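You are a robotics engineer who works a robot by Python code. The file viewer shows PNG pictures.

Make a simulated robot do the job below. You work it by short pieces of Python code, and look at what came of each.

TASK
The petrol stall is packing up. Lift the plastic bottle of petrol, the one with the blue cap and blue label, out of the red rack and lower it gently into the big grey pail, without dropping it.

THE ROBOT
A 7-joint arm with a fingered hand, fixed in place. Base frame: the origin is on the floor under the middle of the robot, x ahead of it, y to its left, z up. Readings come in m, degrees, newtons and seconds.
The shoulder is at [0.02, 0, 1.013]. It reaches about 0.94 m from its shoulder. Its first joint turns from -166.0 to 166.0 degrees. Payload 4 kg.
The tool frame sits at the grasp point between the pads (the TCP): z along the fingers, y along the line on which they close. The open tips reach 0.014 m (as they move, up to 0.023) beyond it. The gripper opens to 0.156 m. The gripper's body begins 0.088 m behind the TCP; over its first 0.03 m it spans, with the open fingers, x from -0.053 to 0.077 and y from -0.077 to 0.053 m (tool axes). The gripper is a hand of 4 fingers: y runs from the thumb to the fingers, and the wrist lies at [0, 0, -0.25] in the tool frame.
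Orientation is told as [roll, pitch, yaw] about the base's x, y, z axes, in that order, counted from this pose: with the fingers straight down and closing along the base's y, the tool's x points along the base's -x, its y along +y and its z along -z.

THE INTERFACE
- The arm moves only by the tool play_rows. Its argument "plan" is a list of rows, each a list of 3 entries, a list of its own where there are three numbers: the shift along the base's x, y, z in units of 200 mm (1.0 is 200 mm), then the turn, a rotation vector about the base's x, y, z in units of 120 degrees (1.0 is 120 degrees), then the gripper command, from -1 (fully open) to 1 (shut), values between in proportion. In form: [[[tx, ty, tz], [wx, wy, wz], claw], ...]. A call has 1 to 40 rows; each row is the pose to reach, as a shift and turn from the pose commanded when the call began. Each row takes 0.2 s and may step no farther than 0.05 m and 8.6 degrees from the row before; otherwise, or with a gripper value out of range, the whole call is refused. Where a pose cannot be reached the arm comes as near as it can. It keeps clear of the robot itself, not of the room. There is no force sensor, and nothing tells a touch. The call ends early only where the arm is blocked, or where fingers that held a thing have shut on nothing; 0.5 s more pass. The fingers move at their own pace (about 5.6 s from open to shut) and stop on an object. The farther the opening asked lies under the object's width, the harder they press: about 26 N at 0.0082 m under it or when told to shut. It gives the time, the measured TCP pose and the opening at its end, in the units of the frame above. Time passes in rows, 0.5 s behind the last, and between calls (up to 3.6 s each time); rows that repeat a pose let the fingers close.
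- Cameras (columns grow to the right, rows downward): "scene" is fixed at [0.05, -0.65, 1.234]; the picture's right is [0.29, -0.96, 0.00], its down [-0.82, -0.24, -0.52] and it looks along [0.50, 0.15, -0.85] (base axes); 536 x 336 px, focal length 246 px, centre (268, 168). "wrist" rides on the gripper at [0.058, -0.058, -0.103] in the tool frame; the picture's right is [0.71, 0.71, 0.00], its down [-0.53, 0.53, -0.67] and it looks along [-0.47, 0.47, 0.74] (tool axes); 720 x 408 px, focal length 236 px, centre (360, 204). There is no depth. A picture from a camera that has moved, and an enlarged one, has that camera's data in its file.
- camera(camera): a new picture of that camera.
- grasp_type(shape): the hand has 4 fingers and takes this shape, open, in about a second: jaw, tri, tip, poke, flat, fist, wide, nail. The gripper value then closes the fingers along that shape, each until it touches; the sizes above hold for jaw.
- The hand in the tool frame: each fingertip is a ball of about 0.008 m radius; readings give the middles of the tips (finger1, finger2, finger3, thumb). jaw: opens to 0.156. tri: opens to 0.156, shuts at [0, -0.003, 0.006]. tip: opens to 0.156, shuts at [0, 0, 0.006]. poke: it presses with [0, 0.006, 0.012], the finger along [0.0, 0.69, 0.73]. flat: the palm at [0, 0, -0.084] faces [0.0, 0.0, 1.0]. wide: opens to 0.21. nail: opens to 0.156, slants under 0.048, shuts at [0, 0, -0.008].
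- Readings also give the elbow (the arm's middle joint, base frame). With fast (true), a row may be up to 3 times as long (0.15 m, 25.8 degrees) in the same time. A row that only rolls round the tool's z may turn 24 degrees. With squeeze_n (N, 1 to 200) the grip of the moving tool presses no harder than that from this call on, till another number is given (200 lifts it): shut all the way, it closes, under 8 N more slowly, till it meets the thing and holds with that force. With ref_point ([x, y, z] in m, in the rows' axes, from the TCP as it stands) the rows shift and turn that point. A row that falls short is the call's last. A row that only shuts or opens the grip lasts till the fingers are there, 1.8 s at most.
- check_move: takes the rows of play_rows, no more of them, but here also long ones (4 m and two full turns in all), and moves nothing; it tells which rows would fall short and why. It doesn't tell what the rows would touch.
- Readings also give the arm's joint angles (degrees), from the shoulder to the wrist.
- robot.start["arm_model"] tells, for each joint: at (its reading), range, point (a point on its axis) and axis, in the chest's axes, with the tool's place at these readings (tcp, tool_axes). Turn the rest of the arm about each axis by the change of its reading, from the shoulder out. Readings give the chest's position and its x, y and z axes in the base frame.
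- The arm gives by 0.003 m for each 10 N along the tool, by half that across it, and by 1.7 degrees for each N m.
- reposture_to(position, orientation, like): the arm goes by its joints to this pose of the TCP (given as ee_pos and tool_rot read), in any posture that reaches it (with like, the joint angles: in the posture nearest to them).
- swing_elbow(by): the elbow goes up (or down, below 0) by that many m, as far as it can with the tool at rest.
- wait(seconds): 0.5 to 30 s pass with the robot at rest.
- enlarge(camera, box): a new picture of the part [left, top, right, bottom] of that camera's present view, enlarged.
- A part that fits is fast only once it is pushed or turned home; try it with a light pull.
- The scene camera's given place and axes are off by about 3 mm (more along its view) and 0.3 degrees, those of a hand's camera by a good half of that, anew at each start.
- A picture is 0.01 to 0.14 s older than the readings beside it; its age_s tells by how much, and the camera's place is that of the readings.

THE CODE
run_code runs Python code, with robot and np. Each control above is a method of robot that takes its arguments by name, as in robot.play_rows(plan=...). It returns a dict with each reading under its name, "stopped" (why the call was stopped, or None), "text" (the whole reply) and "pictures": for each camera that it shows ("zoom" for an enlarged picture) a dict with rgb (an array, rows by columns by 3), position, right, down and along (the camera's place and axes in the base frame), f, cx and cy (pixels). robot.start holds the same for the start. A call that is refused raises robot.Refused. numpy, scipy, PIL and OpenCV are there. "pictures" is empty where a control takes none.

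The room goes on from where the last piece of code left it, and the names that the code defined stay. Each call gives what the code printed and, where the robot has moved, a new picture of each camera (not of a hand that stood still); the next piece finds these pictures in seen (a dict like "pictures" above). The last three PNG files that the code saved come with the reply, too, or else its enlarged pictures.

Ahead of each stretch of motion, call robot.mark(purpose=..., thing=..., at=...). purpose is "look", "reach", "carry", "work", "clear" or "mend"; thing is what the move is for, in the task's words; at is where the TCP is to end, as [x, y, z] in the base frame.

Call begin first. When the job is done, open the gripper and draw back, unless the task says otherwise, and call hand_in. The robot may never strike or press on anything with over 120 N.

Request:
begin()

```text
The code runs in /workdir/runs/start0.
clock: 0.0
ee_pos: [0.1999, -0.3261, 0.8383]
tool_rot: [0.0, 0.0, 0.0]
width: 0.1558
shape: jaw
fingertips: [[0.0862, -0.0009, 0.0058], [-0.0001, 0.0865, 0.0066], [-0.0862, -0.0003, 0.0059], [-0.0004, -0.0859, 0.0062]]
joint angles: [91.8, 11.9, 32.6, 126.2, -9.2, 44.1, -143.1]
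elbow: [0.0378, -0.0976, 1.3216]
chest position: [-0.0001, 0.0006, 1.0131]
chest axes: [[1.0, 0.0, 0.0], [0.0, 1.0, 0.0], [0.0, 0.0, 1.0]]
at 0 s; pictures: scene, wrist
```

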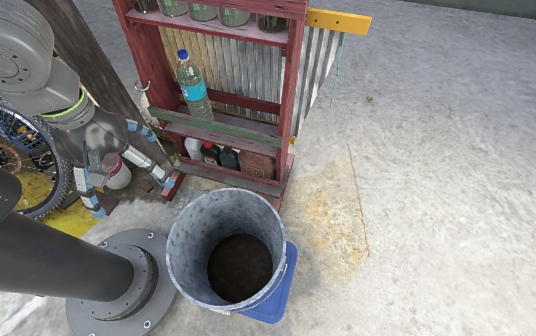

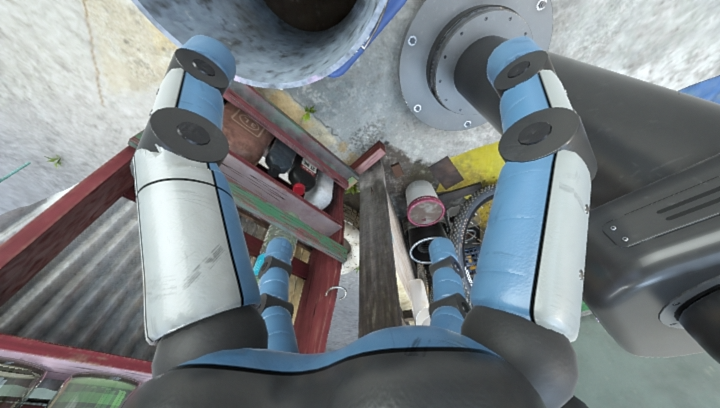

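```python
import json
from PIL import Image
print(robot.start.keys())
print(robot.start['arm_model'])
for k,p in robot.start['pictures'].items():
    print(k,{a:b for a,b in p.items() if a!='rgb'})
z1=robot.enlarge(camera='scene',box=[110,0,330,210])
z2=robot.enlarge(camera='scene',box=[150,35,250,150])
z3=robot.enlarge(camera='scene',box=[150,170,320,330])
for z in (z1,z2,z3):
    print(z['text']); print({a:b for a,b in z['pictures']['zoom'].items() if a!='rgb'}, z['pictures']['zoom']['rgb'].shape)
```

```text
dict_keys(['stopped', 'text', 'clock', 'ee_pos', 'tool_rot', 'width', 'shape', 'fingertips', 'joint angles', 'elbow', 'chest position', 'chest axes', 'pictures', 'arm_model'])
{'at': [91.76, 11.94, 32.59, 126.21, -9.23, 44.05, -143.07], 'range': [[-164.0, 164.0], [-84.0, 118.0], [-147.0, 147.0], [2.0, 147.0], [-164.0, 164.0], [-115.0, 55.0], [-172.0, 172.0]], 'point': [[0.02, 0.0, -0.1647], [0.02, 0.0, 0.0], [0.0194, -0.0202, 0.0956], [0.037, -0.0987, 0.3121], [0.0968, -0.1882, 0.2539], [0.2003, -0.3259, 0.0759], [0.2003, -0.3259, 0.0059]], 'axis': [[0.0, 0.0, -1.0], [0.9995, -0.0308, 0.0], [-0.0064, -0.2069, 0.9784], [0.8584, 0.5008, 0.1115], [0.4177, -0.5559, -0.7187], [0.7994, 0.6008, -0.0001], [-0.0001, -0.0001, -1.0]], 'slides': [False, False, False, False, False, False, False], 'tcp': [0.2003, -0.326, -0.1745], 'tool_axes': [[-1.0, 0.0, 0.0001], [0.0, 1.0, -0.0001], [-0.0001, -0.0001, -1.0]]}
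scene {'position': array([ 0.05 , -0.65 ,  1.234]), 'right': array([ 0.2851, -0.9585,  0.    ]), 'down': array([-0.8183, -0.2434, -0.5206]), 'along': array([ 0.499 ,  0.1484, -0.8538]), 'f': 246.2, 'cx': 268.0, 'cy': 168.0, 'age_s': 0.05}
wrist {'position': array([ 0.1431, -0.3842,  0.9418]), 'right': array([-0.7061,  0.7081, -0.0016]), 'down': array([0.5261, 0.5261, 0.6682]), 'along': array([ 0.474,  0.471, -0.744]), 'f': 235.6, 'cx': 360.0, 'cy': 204.0, 'age_s': 0.05}
1.60 times; it has an f, cx and cy of its own
{'position': array([ 0.05 , -0.65 ,  1.234]), 'right': array([ 0.2851, -0.9585,  0.    ]), 'down': array([-0.8183, -0.2434, -0.5206]), 'along': array([ 0.499 ,  0.1484, -0.8538]), 'f': 394.0, 'cx': 344.8, 'cy': 268.8, 'age_s': 0.05} (336, 536, 3)
2.92 times; it has an f, cx and cy of its own
{'position': array([ 0.05 , -0.65 ,  1.234]), 'right': array([ 0.2851, -0.9585,  0.    ]), 'down': array([-0.8183, -0.2434, -0.5206]), 'along': array([ 0.499 ,  0.1484, -0.8538]), 'f': 719.4, 'cx': 466.7, 'cy': 388.6, 'age_s': 0.05} (336, 536, 3)
2.10 times; it has an f, cx and cy of its own
{'position': array([ 0.05 , -0.65 ,  1.234]), 'right': array([ 0.2851, -0.9585,  0.    ]), 'down': array([-0.8183, -0.2434, -0.5206]), 'along': array([ 0.499 ,  0.1484, -0.8538]), 'f': 517.1, 'cx': 337.3, 'cy': -4.2, 'age_s': 0.05} (336, 536, 3)
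at 0 s; pictures: 002_zoom.png, 003_zoom.png, 004_zoom.png
```

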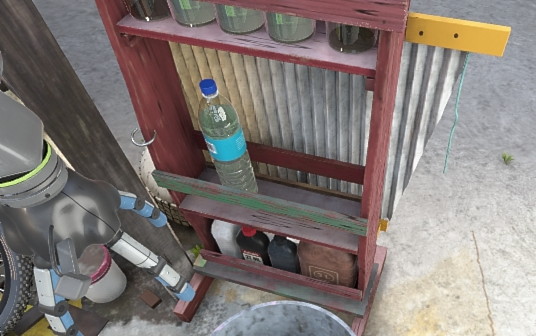

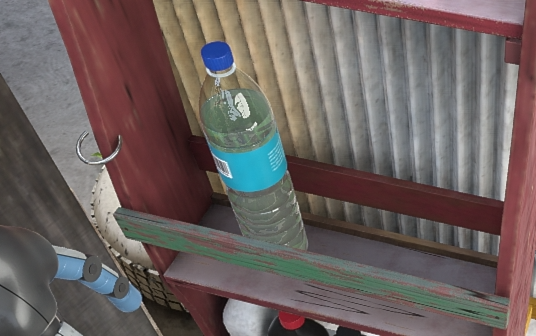

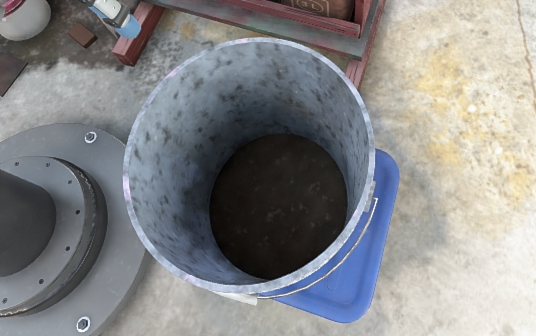

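```python
S0=robot.start['pictures']['scene']; W0=robot.start['pictures']['wrist']
w1=robot.enlarge(camera='wrist',box=[200,130,400,330])['pictures']['zoom']
w2=robot.enlarge(camera='wrist',box=[110,0,430,160])['pictures']['zoom']
w3=robot.enlarge(camera='wrist',box=[0,130,380,408])['pictures']['zoom']
for z in (w1,w2,w3): print({a:b for a,b in z.items() if a!='rgb'}, z['rgb'].shape)
```

```text
{'position': array([ 0.1431, -0.3842,  0.9418]), 'right': array([-0.7061,  0.7081, -0.0016]), 'down': array([0.5261, 0.5261, 0.6682]), 'along': array([ 0.474,  0.471, -0.744]), 'f': 480.7, 'cx': 482.4, 'cy': 151.0, 'age_s': 0.05} (408, 720, 3)
{'position': array([ 0.1431, -0.3842,  0.9418]), 'right': array([-0.7061,  0.7081, -0.0016]), 'down': array([0.5261, 0.5261, 0.6682]), 'along': array([ 0.474,  0.471, -0.744]), 'f': 530.2, 'cx': 562.5, 'cy': 459.0, 'age_s': 0.05} (408, 720, 3)
{'position': array([ 0.1431, -0.3842,  0.9418]), 'right': array([-0.7061,  0.7081, -0.0016]), 'down': array([0.5261, 0.5261, 0.6682]), 'along': array([ 0.474,  0.471, -0.744]), 'f': 345.8, 'cx': 528.3, 'cy': 108.6, 'age_s': 0.05} (408, 720, 3)
at 0 s; pictures: 005_zoom.png, 006_zoom.png, 007_zoom.png
```

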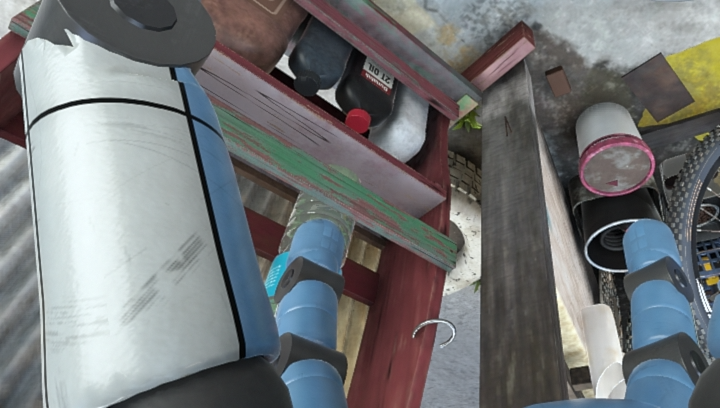

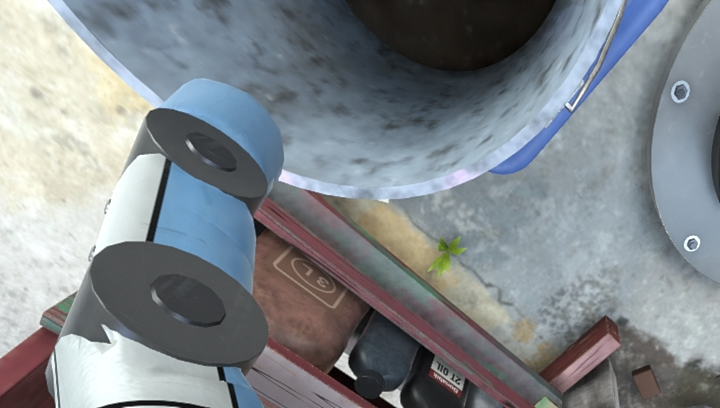

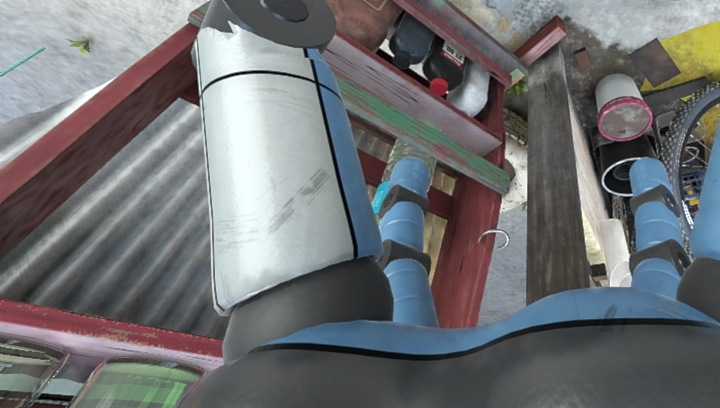

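```python
def ray(p,u,v):
    d=np.array(p['along'])+np.array(p['right'])*(u-p['cx'])/p['f']+np.array(p['down'])*(v-p['cy'])/p['f']
    return np.array(p['position'],float),d/np.linalg.norm(d)
def tri(*obs):
    A=np.zeros((3,3));b=np.zeros(3);rs=[ray(*o) for o in obs]
    for o,d in rs:
        M=np.eye(3)-np.outer(d,d);A+=M;b+=M@o
    x=np.linalg.solve(A,b)
    return x.round(4),[round(float(np.linalg.norm(np.cross(x-o,d))),4) for o,d in rs]
def onz(p,u,v,z):
    o,d=ray(p,u,v);return o+d*(z-o[2])/d[2]
def proj(p,X):
    X=np.array(X,float)-np.array(p['position']);a=X@np.array(p['along'])
    return np.stack([p['cx']+p['f']*(X@np.array(p['right']))/a,p['cy']+p['f']*(X@np.array(p['down']))/a],-1)
Z1,Z2,Z3=[z['pictures']['zoom'] for z in (z1,z2,z3)]
print('redcap',tri((Z1,249,230),(w1,358,122)))
print('rail left',tri((Z2,115,212),(w1,454,268)))
print('shelf left front',tri((Z2,163,277),(w1,447,198)))
print('foot',tri((Z3,114,53),(w1,533,42)))
a=robot.enlarge(camera='scene',box=[120,70,210,126])['pictures']['zoom']
b=robot.enlarge(camera='wrist',box=[250,205,370,305])['pictures']['zoom']
c=robot.enlarge(camera='scene',box=[110,0,320,70])['pictures']['zoom']
```

```text
redcap (array([ 0.6378, -0.1827,  0.3158]), [0.0041, 0.0041])
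rail left (array([ 0.5849, -0.003 ,  0.542 ]), [0.0015, 0.0015])
shelf left front (array([ 0.5805, -0.0291,  0.4254]), [0.0024, 0.0024])
foot (array([0.4059, 0.0163, 0.0999]), [0.0007, 0.0007])
at 0 s; pictures: 008_zoom.png, 009_zoom.png, 010_zoom.png
```

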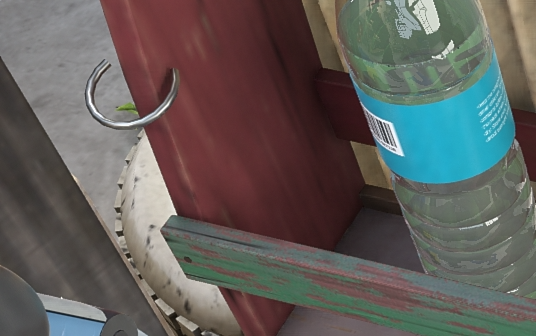

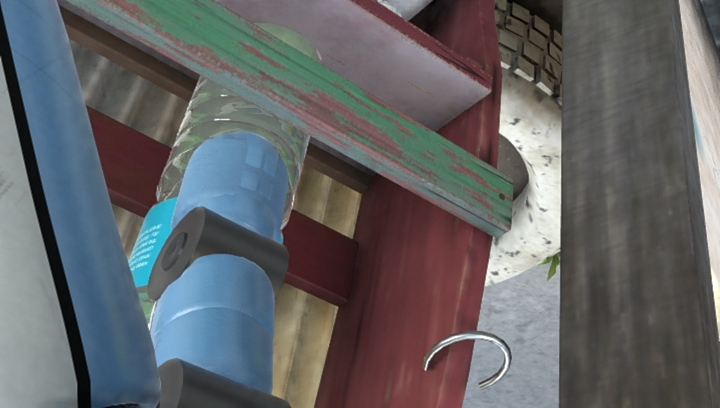

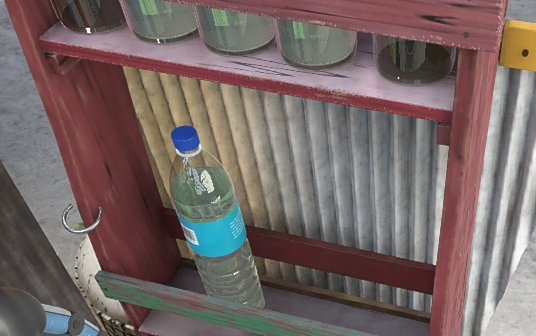

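```python
print('rail topfront',tri((a,161,229),(b,509,232)))
print('rail topback',tri((a,174,215),(b,497,238)))
print('rail botfront',tri((a,184,276),(b,513,182)))
print('nail',tri((a,188,260),(b,502,197)))
print('hook tip',tri((a,106,62),(b,481,386)))
print('hook root',tri((a,175,69),(b,426,368)))
print('backrail topfront left',tri((a,316,82),(b,346,303)))
print('backrail botfront left',tri((a,337,137),(b,357,243)))
print('shelf back left', tri((a,362,207),(b,372,175)))
# bottle bearing
def bearing(p,u,v):
    o,d=ray(p,u,v);return np.degrees(np.arctan2(d[1],d[0]))
print([bearing(a,*q) for q in [(352,90),(394,178),(425,270),(497,55),(515,140)]],bearing(Z2,216,51))
print([bearing(b,*q) for q in [(200,78),(158,190),(310,137),(287,222),(130,262)]])
print('right rail', tri((Z2,508,310),(w2,42,316)))
d_=robot.enlarge(camera='scene',box=[240,110,330,166])['pictures']['zoom']
e_=robot.enlarge(camera='scene',box=[150,42,240,98])['pictures']['zoom']
f_=robot.enlarge(camera='wrist',box=[80,110,200,180])['pictures']['zoom']
```

```text
rail topfront (array([ 0.5721, -0.013 ,  0.5541]), [0.0022, 0.0022])
rail topback (array([ 0.5908, -0.0078,  0.5473]), [0.0024, 0.0024])
rail botfront (array([ 0.5699, -0.0128,  0.513 ]), [0.0016, 0.0016])
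nail (array([ 0.572 , -0.0211,  0.5288]), [0.0022, 0.0022])
hook tip (array([0.6185, 0.0105, 0.6409]), [0.0013, 0.0013])
hook root (array([ 0.6266, -0.0304,  0.6396]), [0.0021, 0.0021])
backrail topfront left (array([ 0.728 , -0.0382,  0.5528]), [0.0038, 0.0038])
backrail botfront left (array([ 0.734 , -0.0333,  0.4964]), [0.0019, 0.0019])
shelf back left (array([ 0.7332, -0.0313,  0.428 ]), [0.0016, 0.0016])
[np.float64(40.61969988595289), np.float64(40.25459858207676), np.float64(40.4155052202561), np.float64(34.10880687709484), np.float64(34.33367779596451)] 37.28414997119451
[np.float64(17.494770919987474), np.float64(17.572677636359245), np.float64(26.081706137006048), np.float64(25.9972093544406), np.float64(17.560843745176435)]
right rail (array([ 0.5798, -0.5434,  0.543 ]), [0.0048, 0.0048])
at 0 s; pictures: 011_zoom.png, 012_zoom.png, 013_zoom.png
```

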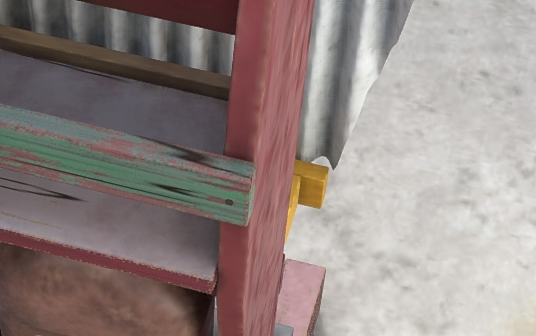

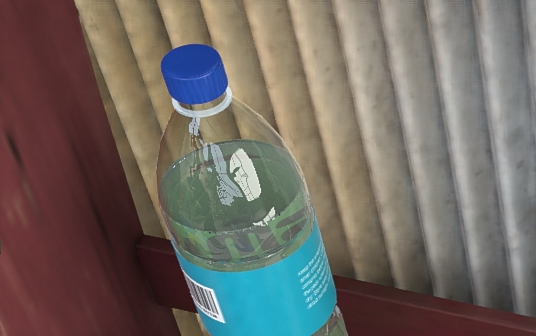

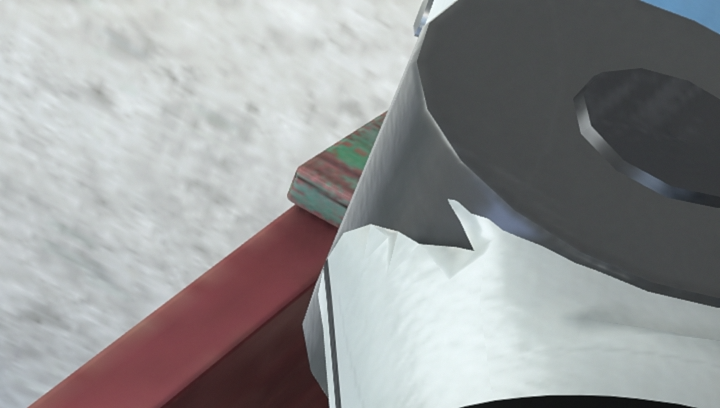

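```python
from scipy.optimize import least_squares
def atdist(p,u,v,D):
    o,d=ray(p,u,v);return (o+d*D/np.hypot(d[0],d[1])).round(4)
def onx(p,u,v,x):
    o,d=ray(p,u,v);return (o+d*(x-o[0])/d[0]).round(4)
print('rail right topfront',tri((d_,250,179),(f_,289,194)),'botfront',tri((d_,246,226),(f_,298,167)))
for D in (0.785,0.794):
    print('cap top',atdist(e_,190,61,D),'cap bottom front',atdist(e_,198,104,D-.015),'ring',atdist(e_,203,116,D-.017),'label top front',atdist(e_,240,270,D-.044),'label bot front',atdist(a,450,183,D-.044))
print('bottle base front',atdist(b,285,26,0.58-0.04))
print('upper shelf top front', onx(c,40,39,0.585),onx(c,452,110,0.585),'bottom',onx(c,45,52,0.585),onx(c,450,121,0.585))
print('upper rail', onx(c,497,52,0.57),onx(c,250,13,0.57))
print('wrist upper shelf', onx(w3,0,300,0.585),onx(w3,220,340,0.585),onx(w3,0,320,0.585),onx(w3,220,358,0.585))
p1=robot.enlarge(camera='scene',box=[155,180,305,325])['pictures']['zoom']
im=Image.fromarray(p1['rgb']).resize((1072,672),Image.LANCZOS);im.save('p1.png')
p2=robot.enlarge(camera='wrist',box=[230,0,410,102])['pictures']['zoom']
Image.fromarray(p2['rgb']).save('p2.png')
```

```text
rail right topfront (array([ 0.5825, -0.5418,  0.5469]), [0.0053, 0.0053]) botfront (array([ 0.5565, -0.5436,  0.549 ]), [0.014, 0.014])
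cap top [ 0.6743 -0.1741  0.7498] cap bottom front [ 0.6605 -0.1808  0.7343] ring [ 0.6593 -0.1824  0.7281] label top front [ 0.6334 -0.1931  0.6463] label bot front [ 0.635  -0.1952  0.5834]
cap top [ 0.6814 -0.1686  0.7442] cap bottom front [ 0.6676 -0.1753  0.7285] ring [ 0.6664 -0.1769  0.7222] label top front [ 0.6405 -0.1875  0.6391] label bot front [ 0.6421 -0.1897  0.5755]
bottle base front [ 0.6435 -0.1813  0.4218]
upper shelf top front [ 0.585  -0.1075  0.8966] [ 0.585  -0.5371  0.897 ] bottom [ 0.585  -0.1061  0.8837] [ 0.585  -0.5359  0.8862]
upper rail [ 0.57   -0.5737  0.9611] [ 0.57   -0.359   0.9612]
wrist upper shelf [ 0.585  -0.4608  0.8527] [ 0.585  -0.326   0.8521] [ 0.585  -0.4524  0.8633] [ 0.585  -0.3189  0.8641]
at 0 s; pictures: p1.png, p2.png
```

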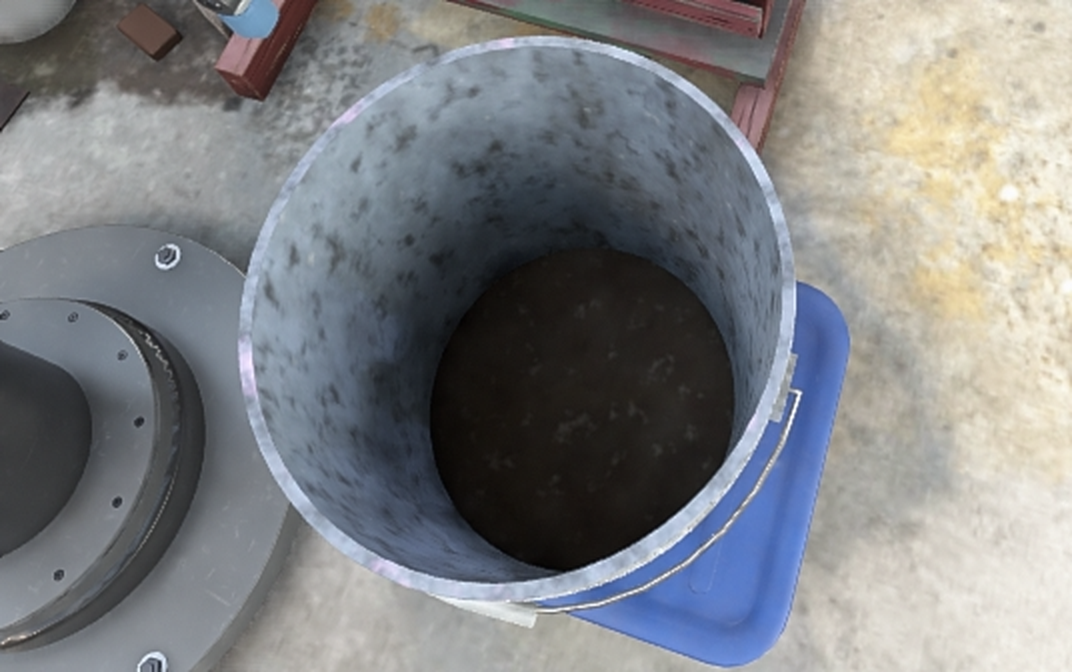

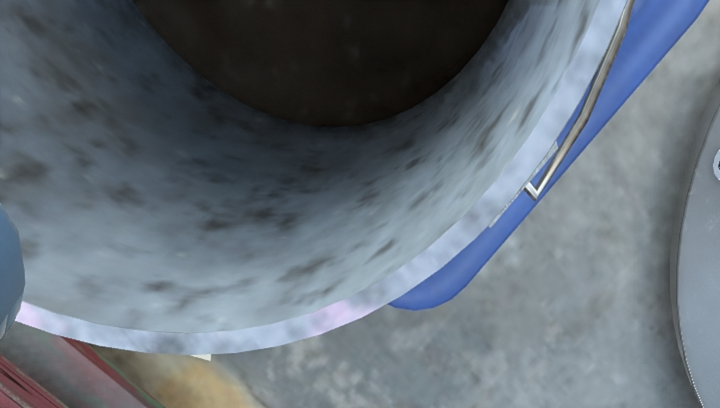

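```python
rim_s=[(239,350),(249,260),(290,178),(350,108),(430,60),(540,37),(640,55),(720,108),(775,190),(796,290),(785,390),(740,475),(670,545),(580,590),(490,600),(400,583),(320,533),(262,450)]
rim_s=[(u/2,v/2) for u,v in rim_s]
rim_w=[(20,322),(100,346),(190,354),(280,344),(380,309),(450,262),(530,180),(590,90),(625,10)]
rim_w2=[(50,0),(100,55),(155,103)]
fl_s=[(431,410),(445,345),(490,285),(550,254),(600,249),(660,268),(710,320),(733,390),(445,485),(490,540),(540,565)]
fl_s=[(u/2,v/2) for u,v in fl_s]
fl_w=[(135,5),(180,58),(240,103),(330,126),(400,113),(460,72),(505,8)]
def fitc(obs,x0):
    def r(x):
        return [np.hypot(*(onz(p,u,v,x[2])[:2]-x[:2]))-x[3] for p,pts in obs for u,v in pts]
    s=least_squares(r,x0);return s.x.round(4),np.abs(s.fun).max().round(4)
print('rim',fitc([(p1,rim_s),(p2,rim_w),(w2,rim_w2)],[.2,-.5,.6,.15]))
print('floor',fitc([(p1,fl_s),(p2,fl_w)],[.2,-.5,.2,.15]))
print('pink',tri((p1,351/2,114/2),(p2,330,317)))
for z in (.15,.2,.25,.3):
    P=np.array([onz(p1,u,v,z)[:2] for u,v in fl_s]);s=least_squares(lambda x:np.hypot(*(P-x[:2]).T)-x[2],[.2,-.5,.1]);print(z,s.x.round(4))
Image.fromarray(S0['rgb']).resize((1340,840),Image.LANCZOS).save('s0.png')
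g_=robot.enlarge(camera='scene',box=[30,85,190,225])['pictures']['zoom']
Image.fromarray(g_['rgb']).resize((1072,672),Image.LANCZOS).save('hand.png')
```

```text
rim (array([ 0.1812, -0.5014,  0.6   ,  0.1524]), np.float64(0.0016))
floor (array([ 0.1829, -0.4999,  0.2484,  0.1229]), np.float64(0.0031))
pink (array([ 0.2455, -0.3689,  0.6047]), [0.0013, 0.0013])
0.15 [ 0.1948 -0.4847  0.1345]
0.2 [ 0.1882 -0.4923  0.1283]
0.25 [ 0.1815 -0.5     0.1221]
0.3 [ 0.1748 -0.5076  0.1159]
at 0 s; pictures: s0.png, hand.png
```

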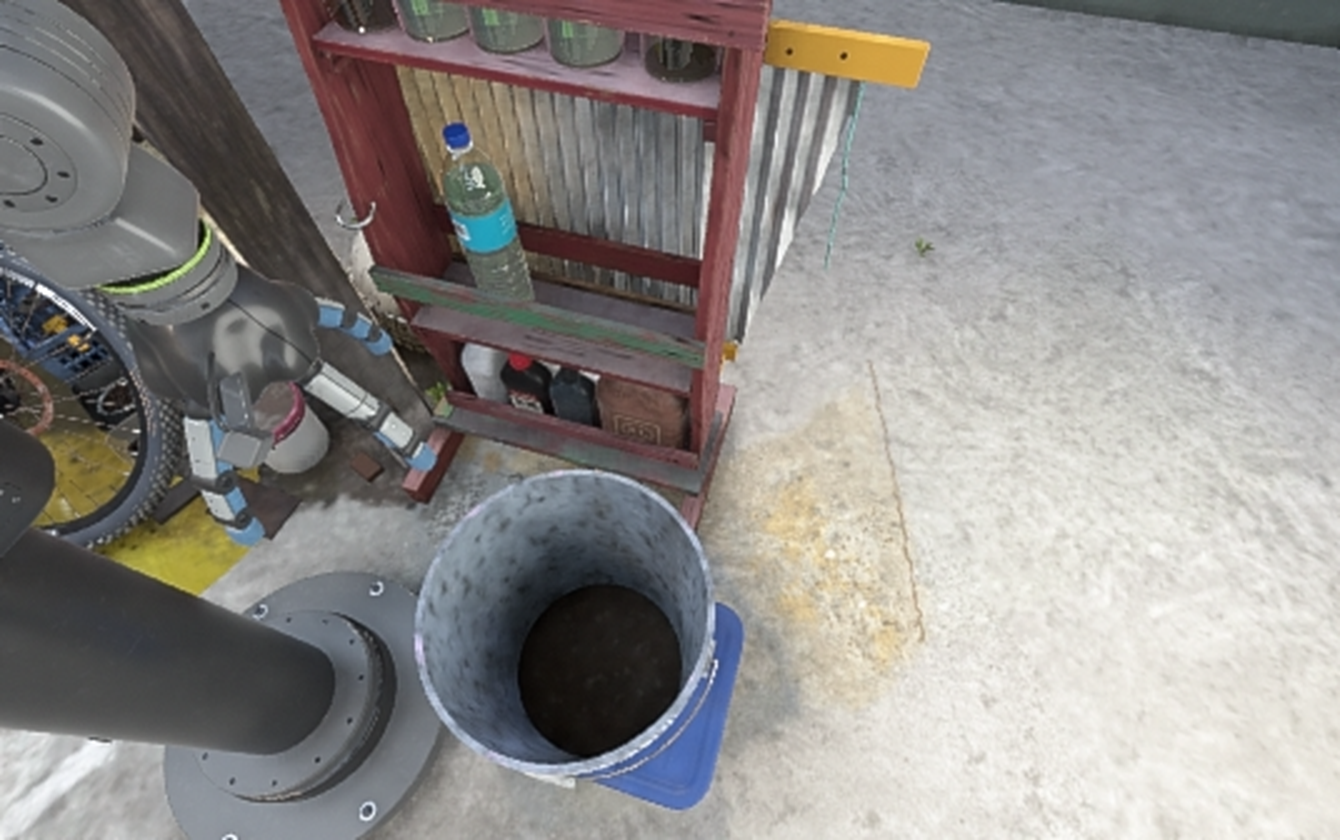

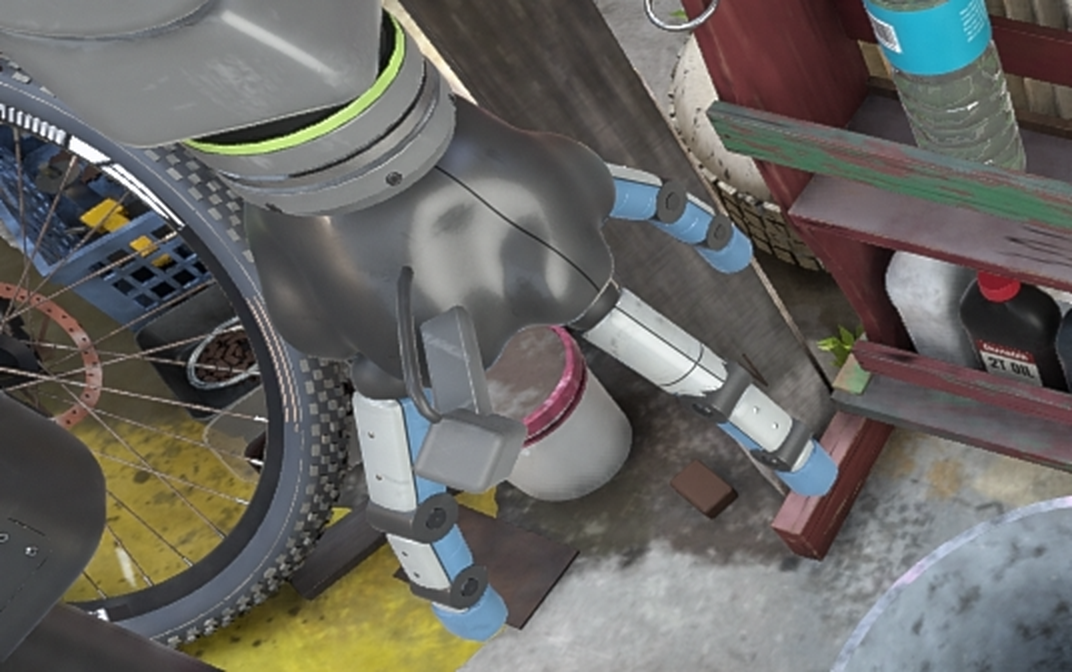

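```python
import cv2
from scipy.spatial.transform import Rotation as Rot
def ony(p,u,v,y):
    o,d=ray(p,u,v);return (o+d*(y-o[1])/d[1]).round(4)
T0=np.array(robot.start['ee_pos'])
print('finger1 side face',[ (ony(g_,u/2,v/2,T0[1]-0.011)-T0).round(4) for u,v in [(435,517),(468,587)]])
print('thumb side face',[ (onx(g_,u/2,v/2,T0[0]-0.011)-T0).round(4) for u,v in [(705,410),(765,459)]],'base',onx(g_,300,155,T0[0])-T0)
def draw(p,curves,name,scale=2):
    im=np.array(Image.fromarray(p['rgb']).resize((p['rgb'].shape[1]*scale,p['rgb'].shape[0]*scale),Image.LANCZOS))
    for C,col in curves:
        q=proj(p,C)*scale
        cv2.polylines(im,[np.round(q*16).astype(np.int32)],False,col,1,cv2.LINE_AA,4)
    Image.fromarray(im).save(name)
def circ(c,r,R=np.eye(3)):
    t=np.linspace(0,2*np.pi,49);return np.array(c)+(R@np.stack([r*np.cos(t),r*np.sin(t),0*t])).T
h_=robot.enlarge(camera='scene',box=[0,0,200,225])['pictures']['zoom']
draw(h_,[(circ(T0+[0,0,z],r),(255,0,0)) for z,r in [(0.088,.055),(0.11,.058),(0.135,.045),(0.16,.04),(0.18,.04),(0.25,.05)]],'hand.png',3)
prof=[(0,.0155),(.016,.0155),(.023,.016),(.03,.017),(.04,.025),(.05,.032),(.06,.037),(.07,.041),(.085,.044),(.105,.044),(.168,.044),(.32,.042)]
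B=np.array([0.681,-0.169,0.744])
i_=robot.enlarge(camera='scene',box=[160,45,230,125])['pictures']['zoom']
draw(i_,[(circ(B-[0,0,h],r),(255,0,0)) for h,r in prof],'bot.png',3)
draw(e_,[],'bot2.png',3)
```

```text
finger1 side face [array([-0.0687, -0.011 ,  0.0476]), array([-0.0807, -0.011 ,  0.0166])]
thumb side face [array([-0.011 , -0.0793,  0.0555]), array([-0.011 , -0.0896,  0.0265])] base [ 0.     -0.0491  0.0862]
at 0 s; pictures: hand.png, bot.png, bot2.png
```

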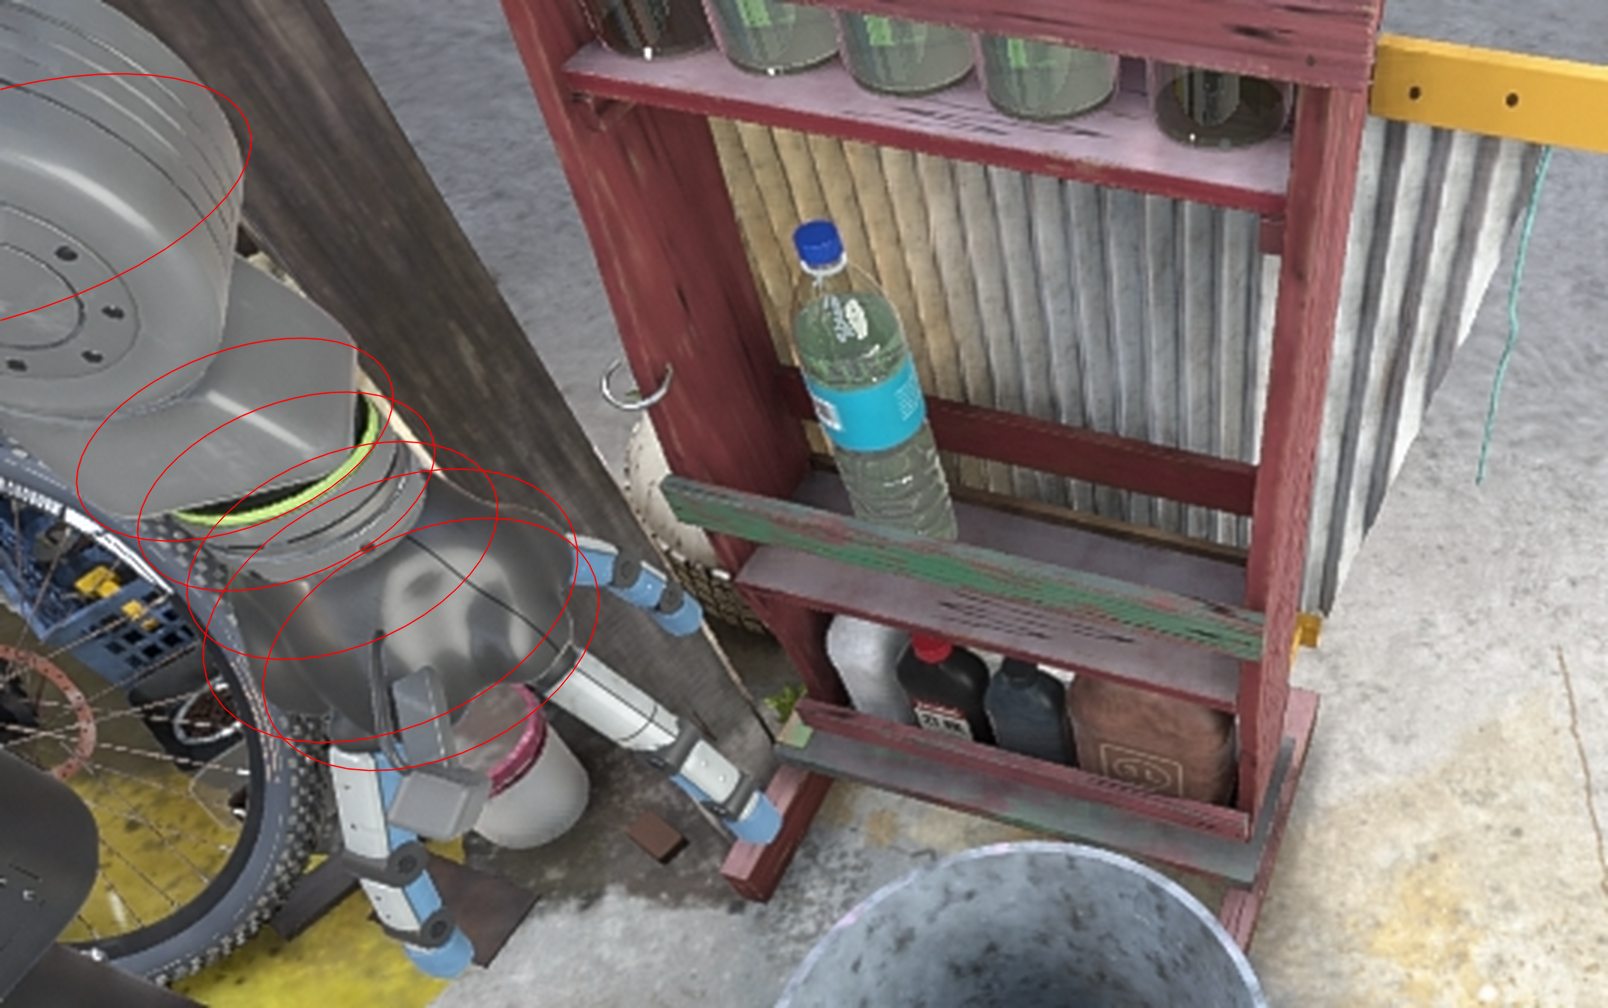

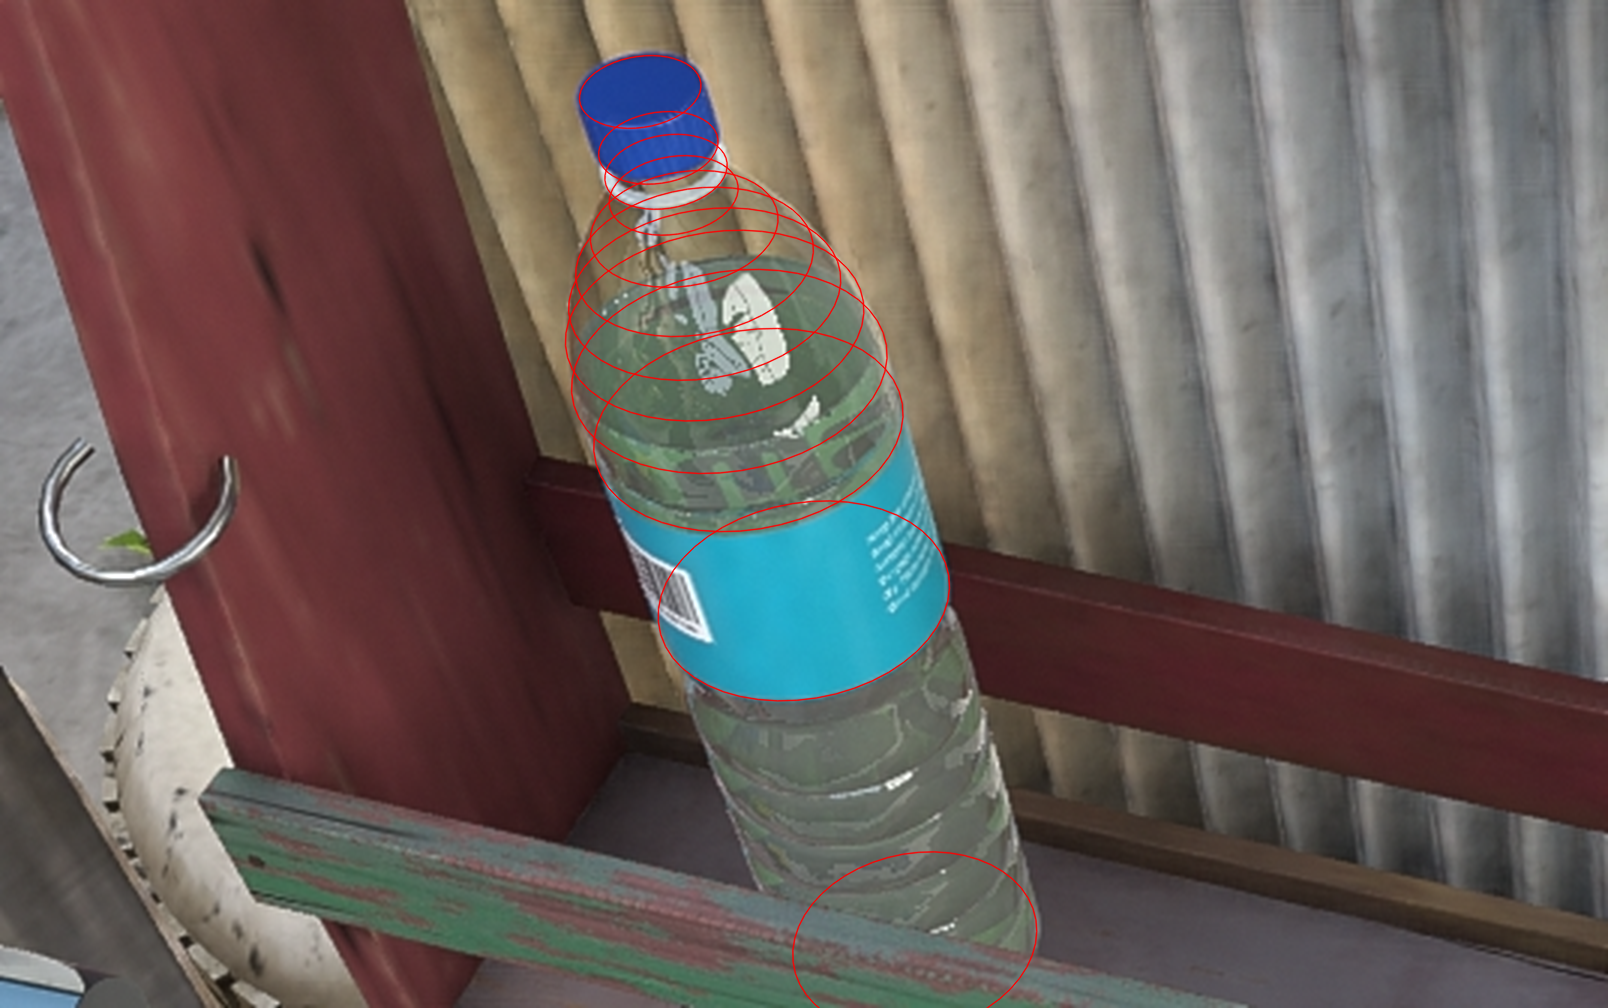

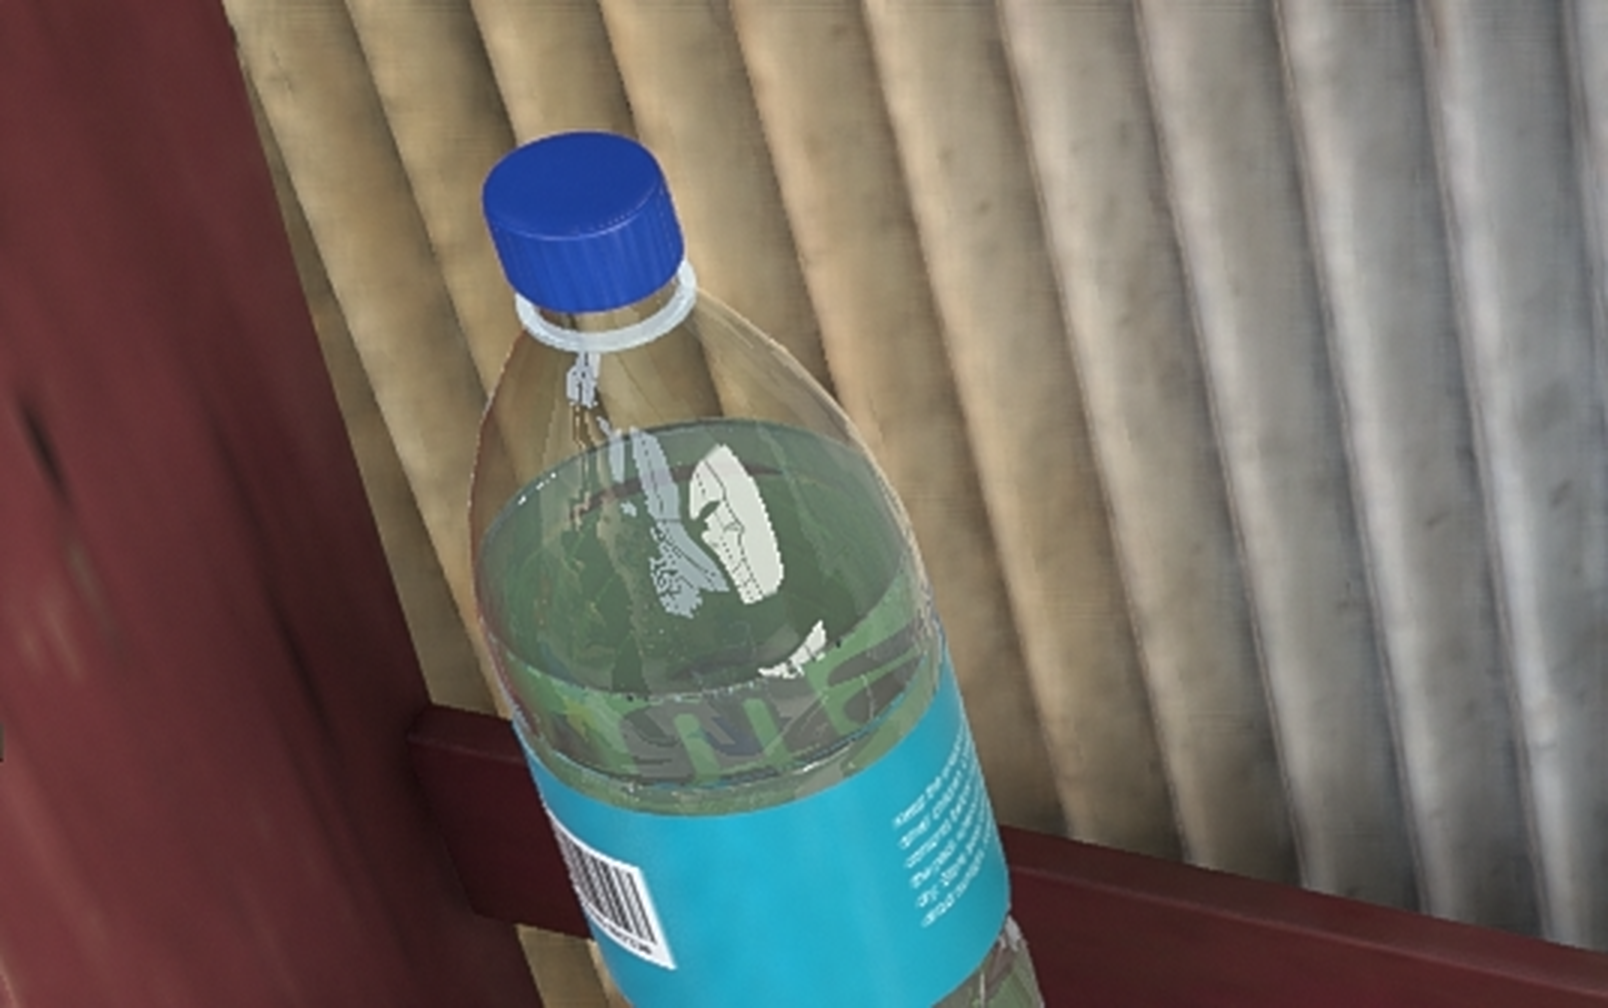

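```python
R0=np.diag([-1.,1,-1])
def Rt(theta,az=0.):
    return (Rot.from_euler('z',az,degrees=True)*Rot.from_euler('y',-theta,degrees=True)*Rot.from_euler('z',45,degrees=True)).as_matrix()@R0
cmdP=np.array([0.2001,-0.326,0.8384]);cmdR=R0.copy()
def row(P,R,g):
    return [((np.array(P)-cmdP)/0.2).tolist(),(Rot.from_matrix(R@cmdR.T).as_rotvec(degrees=True)/120).tolist(),float(g)]
print('post bearings scene',bearing(S0,60,75),bearing(S0,128,158),bearing(S0,80,0),bearing(S0,150,120),'wrist',bearing(W0,360,330),bearing(W0,360,200),bearing(W0,402,320),bearing(W0,386,200))
way=[([0.55,-0.169,0.765],Rt(38)),([0.676,-0.169,0.666],Rt(32)),([0.63,-0.169,0.70],Rt(42)),([0.57,-0.169,0.81],Rt(47)),([0.42,-0.22,0.87],Rt(34,-15)),([0.194,-0.535,0.88],Rt(32,-65)),([0.194,-0.535,0.49],Rt(32,-65))]
for n in (1,2,4,6,7):
    r=robot.check_move(plan=[row(P,R,-1) for P,R in way[:n]]);print(n,r['text'])
```

```text
post bearings scene 61.62355075701843 62.245108855492106 51.25497105360508 51.46328585117722 wrist 44.88599545431083 44.814604576481784 54.660448366224266 54.37253586596308
1 every row is in reach
fingertips at the last pose, as now bent (base frame): [[0.506, -0.23, 0.723], [0.506, -0.108, 0.723], [0.602, -0.108, 0.798], [0.602, -0.23, 0.798]]
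2 every row is in reach
fingertips at the last pose, as now bent (base frame): [[0.628, -0.23, 0.629], [0.628, -0.108, 0.629], [0.731, -0.108, 0.694], [0.731, -0.23, 0.694]]
4 every row is in reach
fingertips at the last pose, as now bent (base frame): [[0.533, -0.23, 0.762], [0.533, -0.108, 0.762], [0.616, -0.108, 0.851], [0.616, -0.23, 0.851]]
6 every row is in reach
fingertips at the last pose, as now bent (base frame): [[0.119, -0.517, 0.843], [0.229, -0.465, 0.843], [0.272, -0.559, 0.908], [0.162, -0.61, 0.908]]
7 every row is in reach
fingertips at the last pose, as now bent (base frame): [[0.119, -0.517, 0.453], [0.229, -0.465, 0.453], [0.272, -0.559, 0.518], [0.162, -0.61, 0.518]]
at 0 s; pictures: scene, wrist
```

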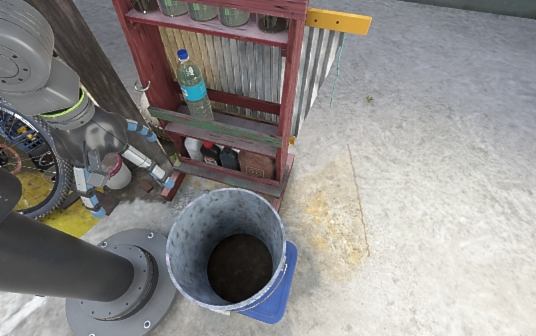

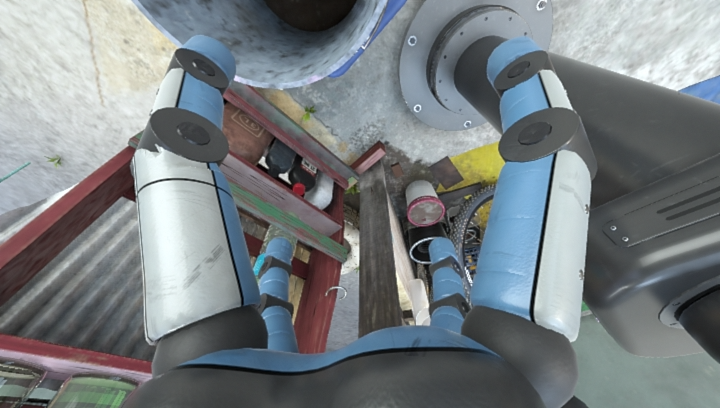

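```python
from scipy.spatial.transform import Slerp
def ease(n):
    t=np.arange(1,n+1)/n;return 0.5-0.5*np.cos(np.pi*t)
def play(poses,**kw):
    global cmdP,cmdR,last
    last=robot.play_rows(plan=[row(*p) for p in poses],**kw)
    if last['stopped'] is None: cmdP=np.array(poses[-1][0],float);cmdR=poses[-1][1].copy()
    print('stopped:',last['stopped']);print(last['text']);return last
def line(P,R,g0,g1,n):
    sl=Slerp([0,1],Rot.from_matrix([cmdR,R]))
    return [(cmdP+(np.array(P)-cmdP)*s,sl(min(s,1)).as_matrix(),g0+(g1-g0)*min(s,1)) for s in ease(n)]
robot.mark(purpose='reach',thing='plastic bottle of petrol with the blue cap and blue label',at=[0.676,-0.169,0.666])
play(line([0.56,-0.169,0.74],Rt(32),-1,-1,16))
```

```text
stopped: None
clock: 3.8
ee_pos: [0.5603, -0.1682, 0.7412]
tool_rot: [-23.7, -21.9, 49.4]
width: 0.1558
shape: jaw
fingertips: [[0.0862, -0.0009, 0.0058], [-0.0001, 0.0865, 0.0066], [-0.0862, -0.0003, 0.0059], [-0.0004, -0.0859, 0.0062]]
joint angles: [43.0, 39.9, 23.7, 112.8, -30.7, 1.2, -132.6]
elbow: [0.2035, -0.1527, 1.2402]
joints allow a turn about the tool's z of: [360.0, -170.0]
chest position: [-0.0001, 0.0006, 1.0131]
chest axes: [[1.0, 0.0, 0.0], [0.0, 1.0, 0.0], [0.0, 0.0, 1.0]]
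at 4 s; pictures: scene, wrist
```

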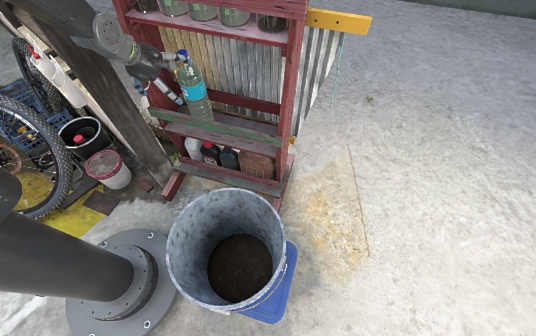

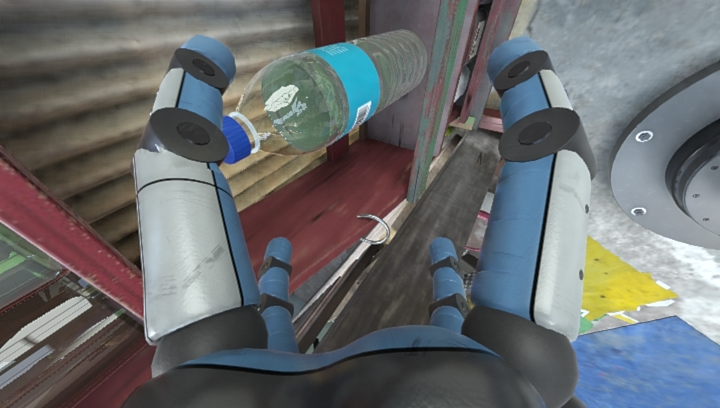

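```python
W1=seen['wrist'];S1=seen['scene']
def yl(x,z,y0=-0.5,y1=-0.03): 
    return np.array([[x,y,z] for y in np.linspace(y0,y1,30)])
def front(p,C): 
    C=np.array(C);return C[(C-p['position'])@p['along']>0.02]
rack=[yl(.657,.838),yl(.657,.85),yl(.591,.549),yl(.573,.552),yl(.73,.552),yl(.733,.427),yl(.58,.427)]
draw(W1,[(circ(B-[0,0,h],r),(255,0,0)) for h,r in prof]+[(front(W1,C),(255,255,0)) for C in rack],'w1.png',2)
j_=robot.enlarge(camera='wrist',box=[205,20,465,167])['pictures']['zoom']
draw(j_,[(circ(B-[0,0,h],r),(255,0,0)) for h,r in prof],'w1z.png',2)
k_=robot.enlarge(camera='wrist',box=[0,130,260,408])['pictures']['zoom']
draw(k_,[],'w1k.png',2)
```

```text
at 4 s; pictures: w1.png, w1z.png, w1k.png
```

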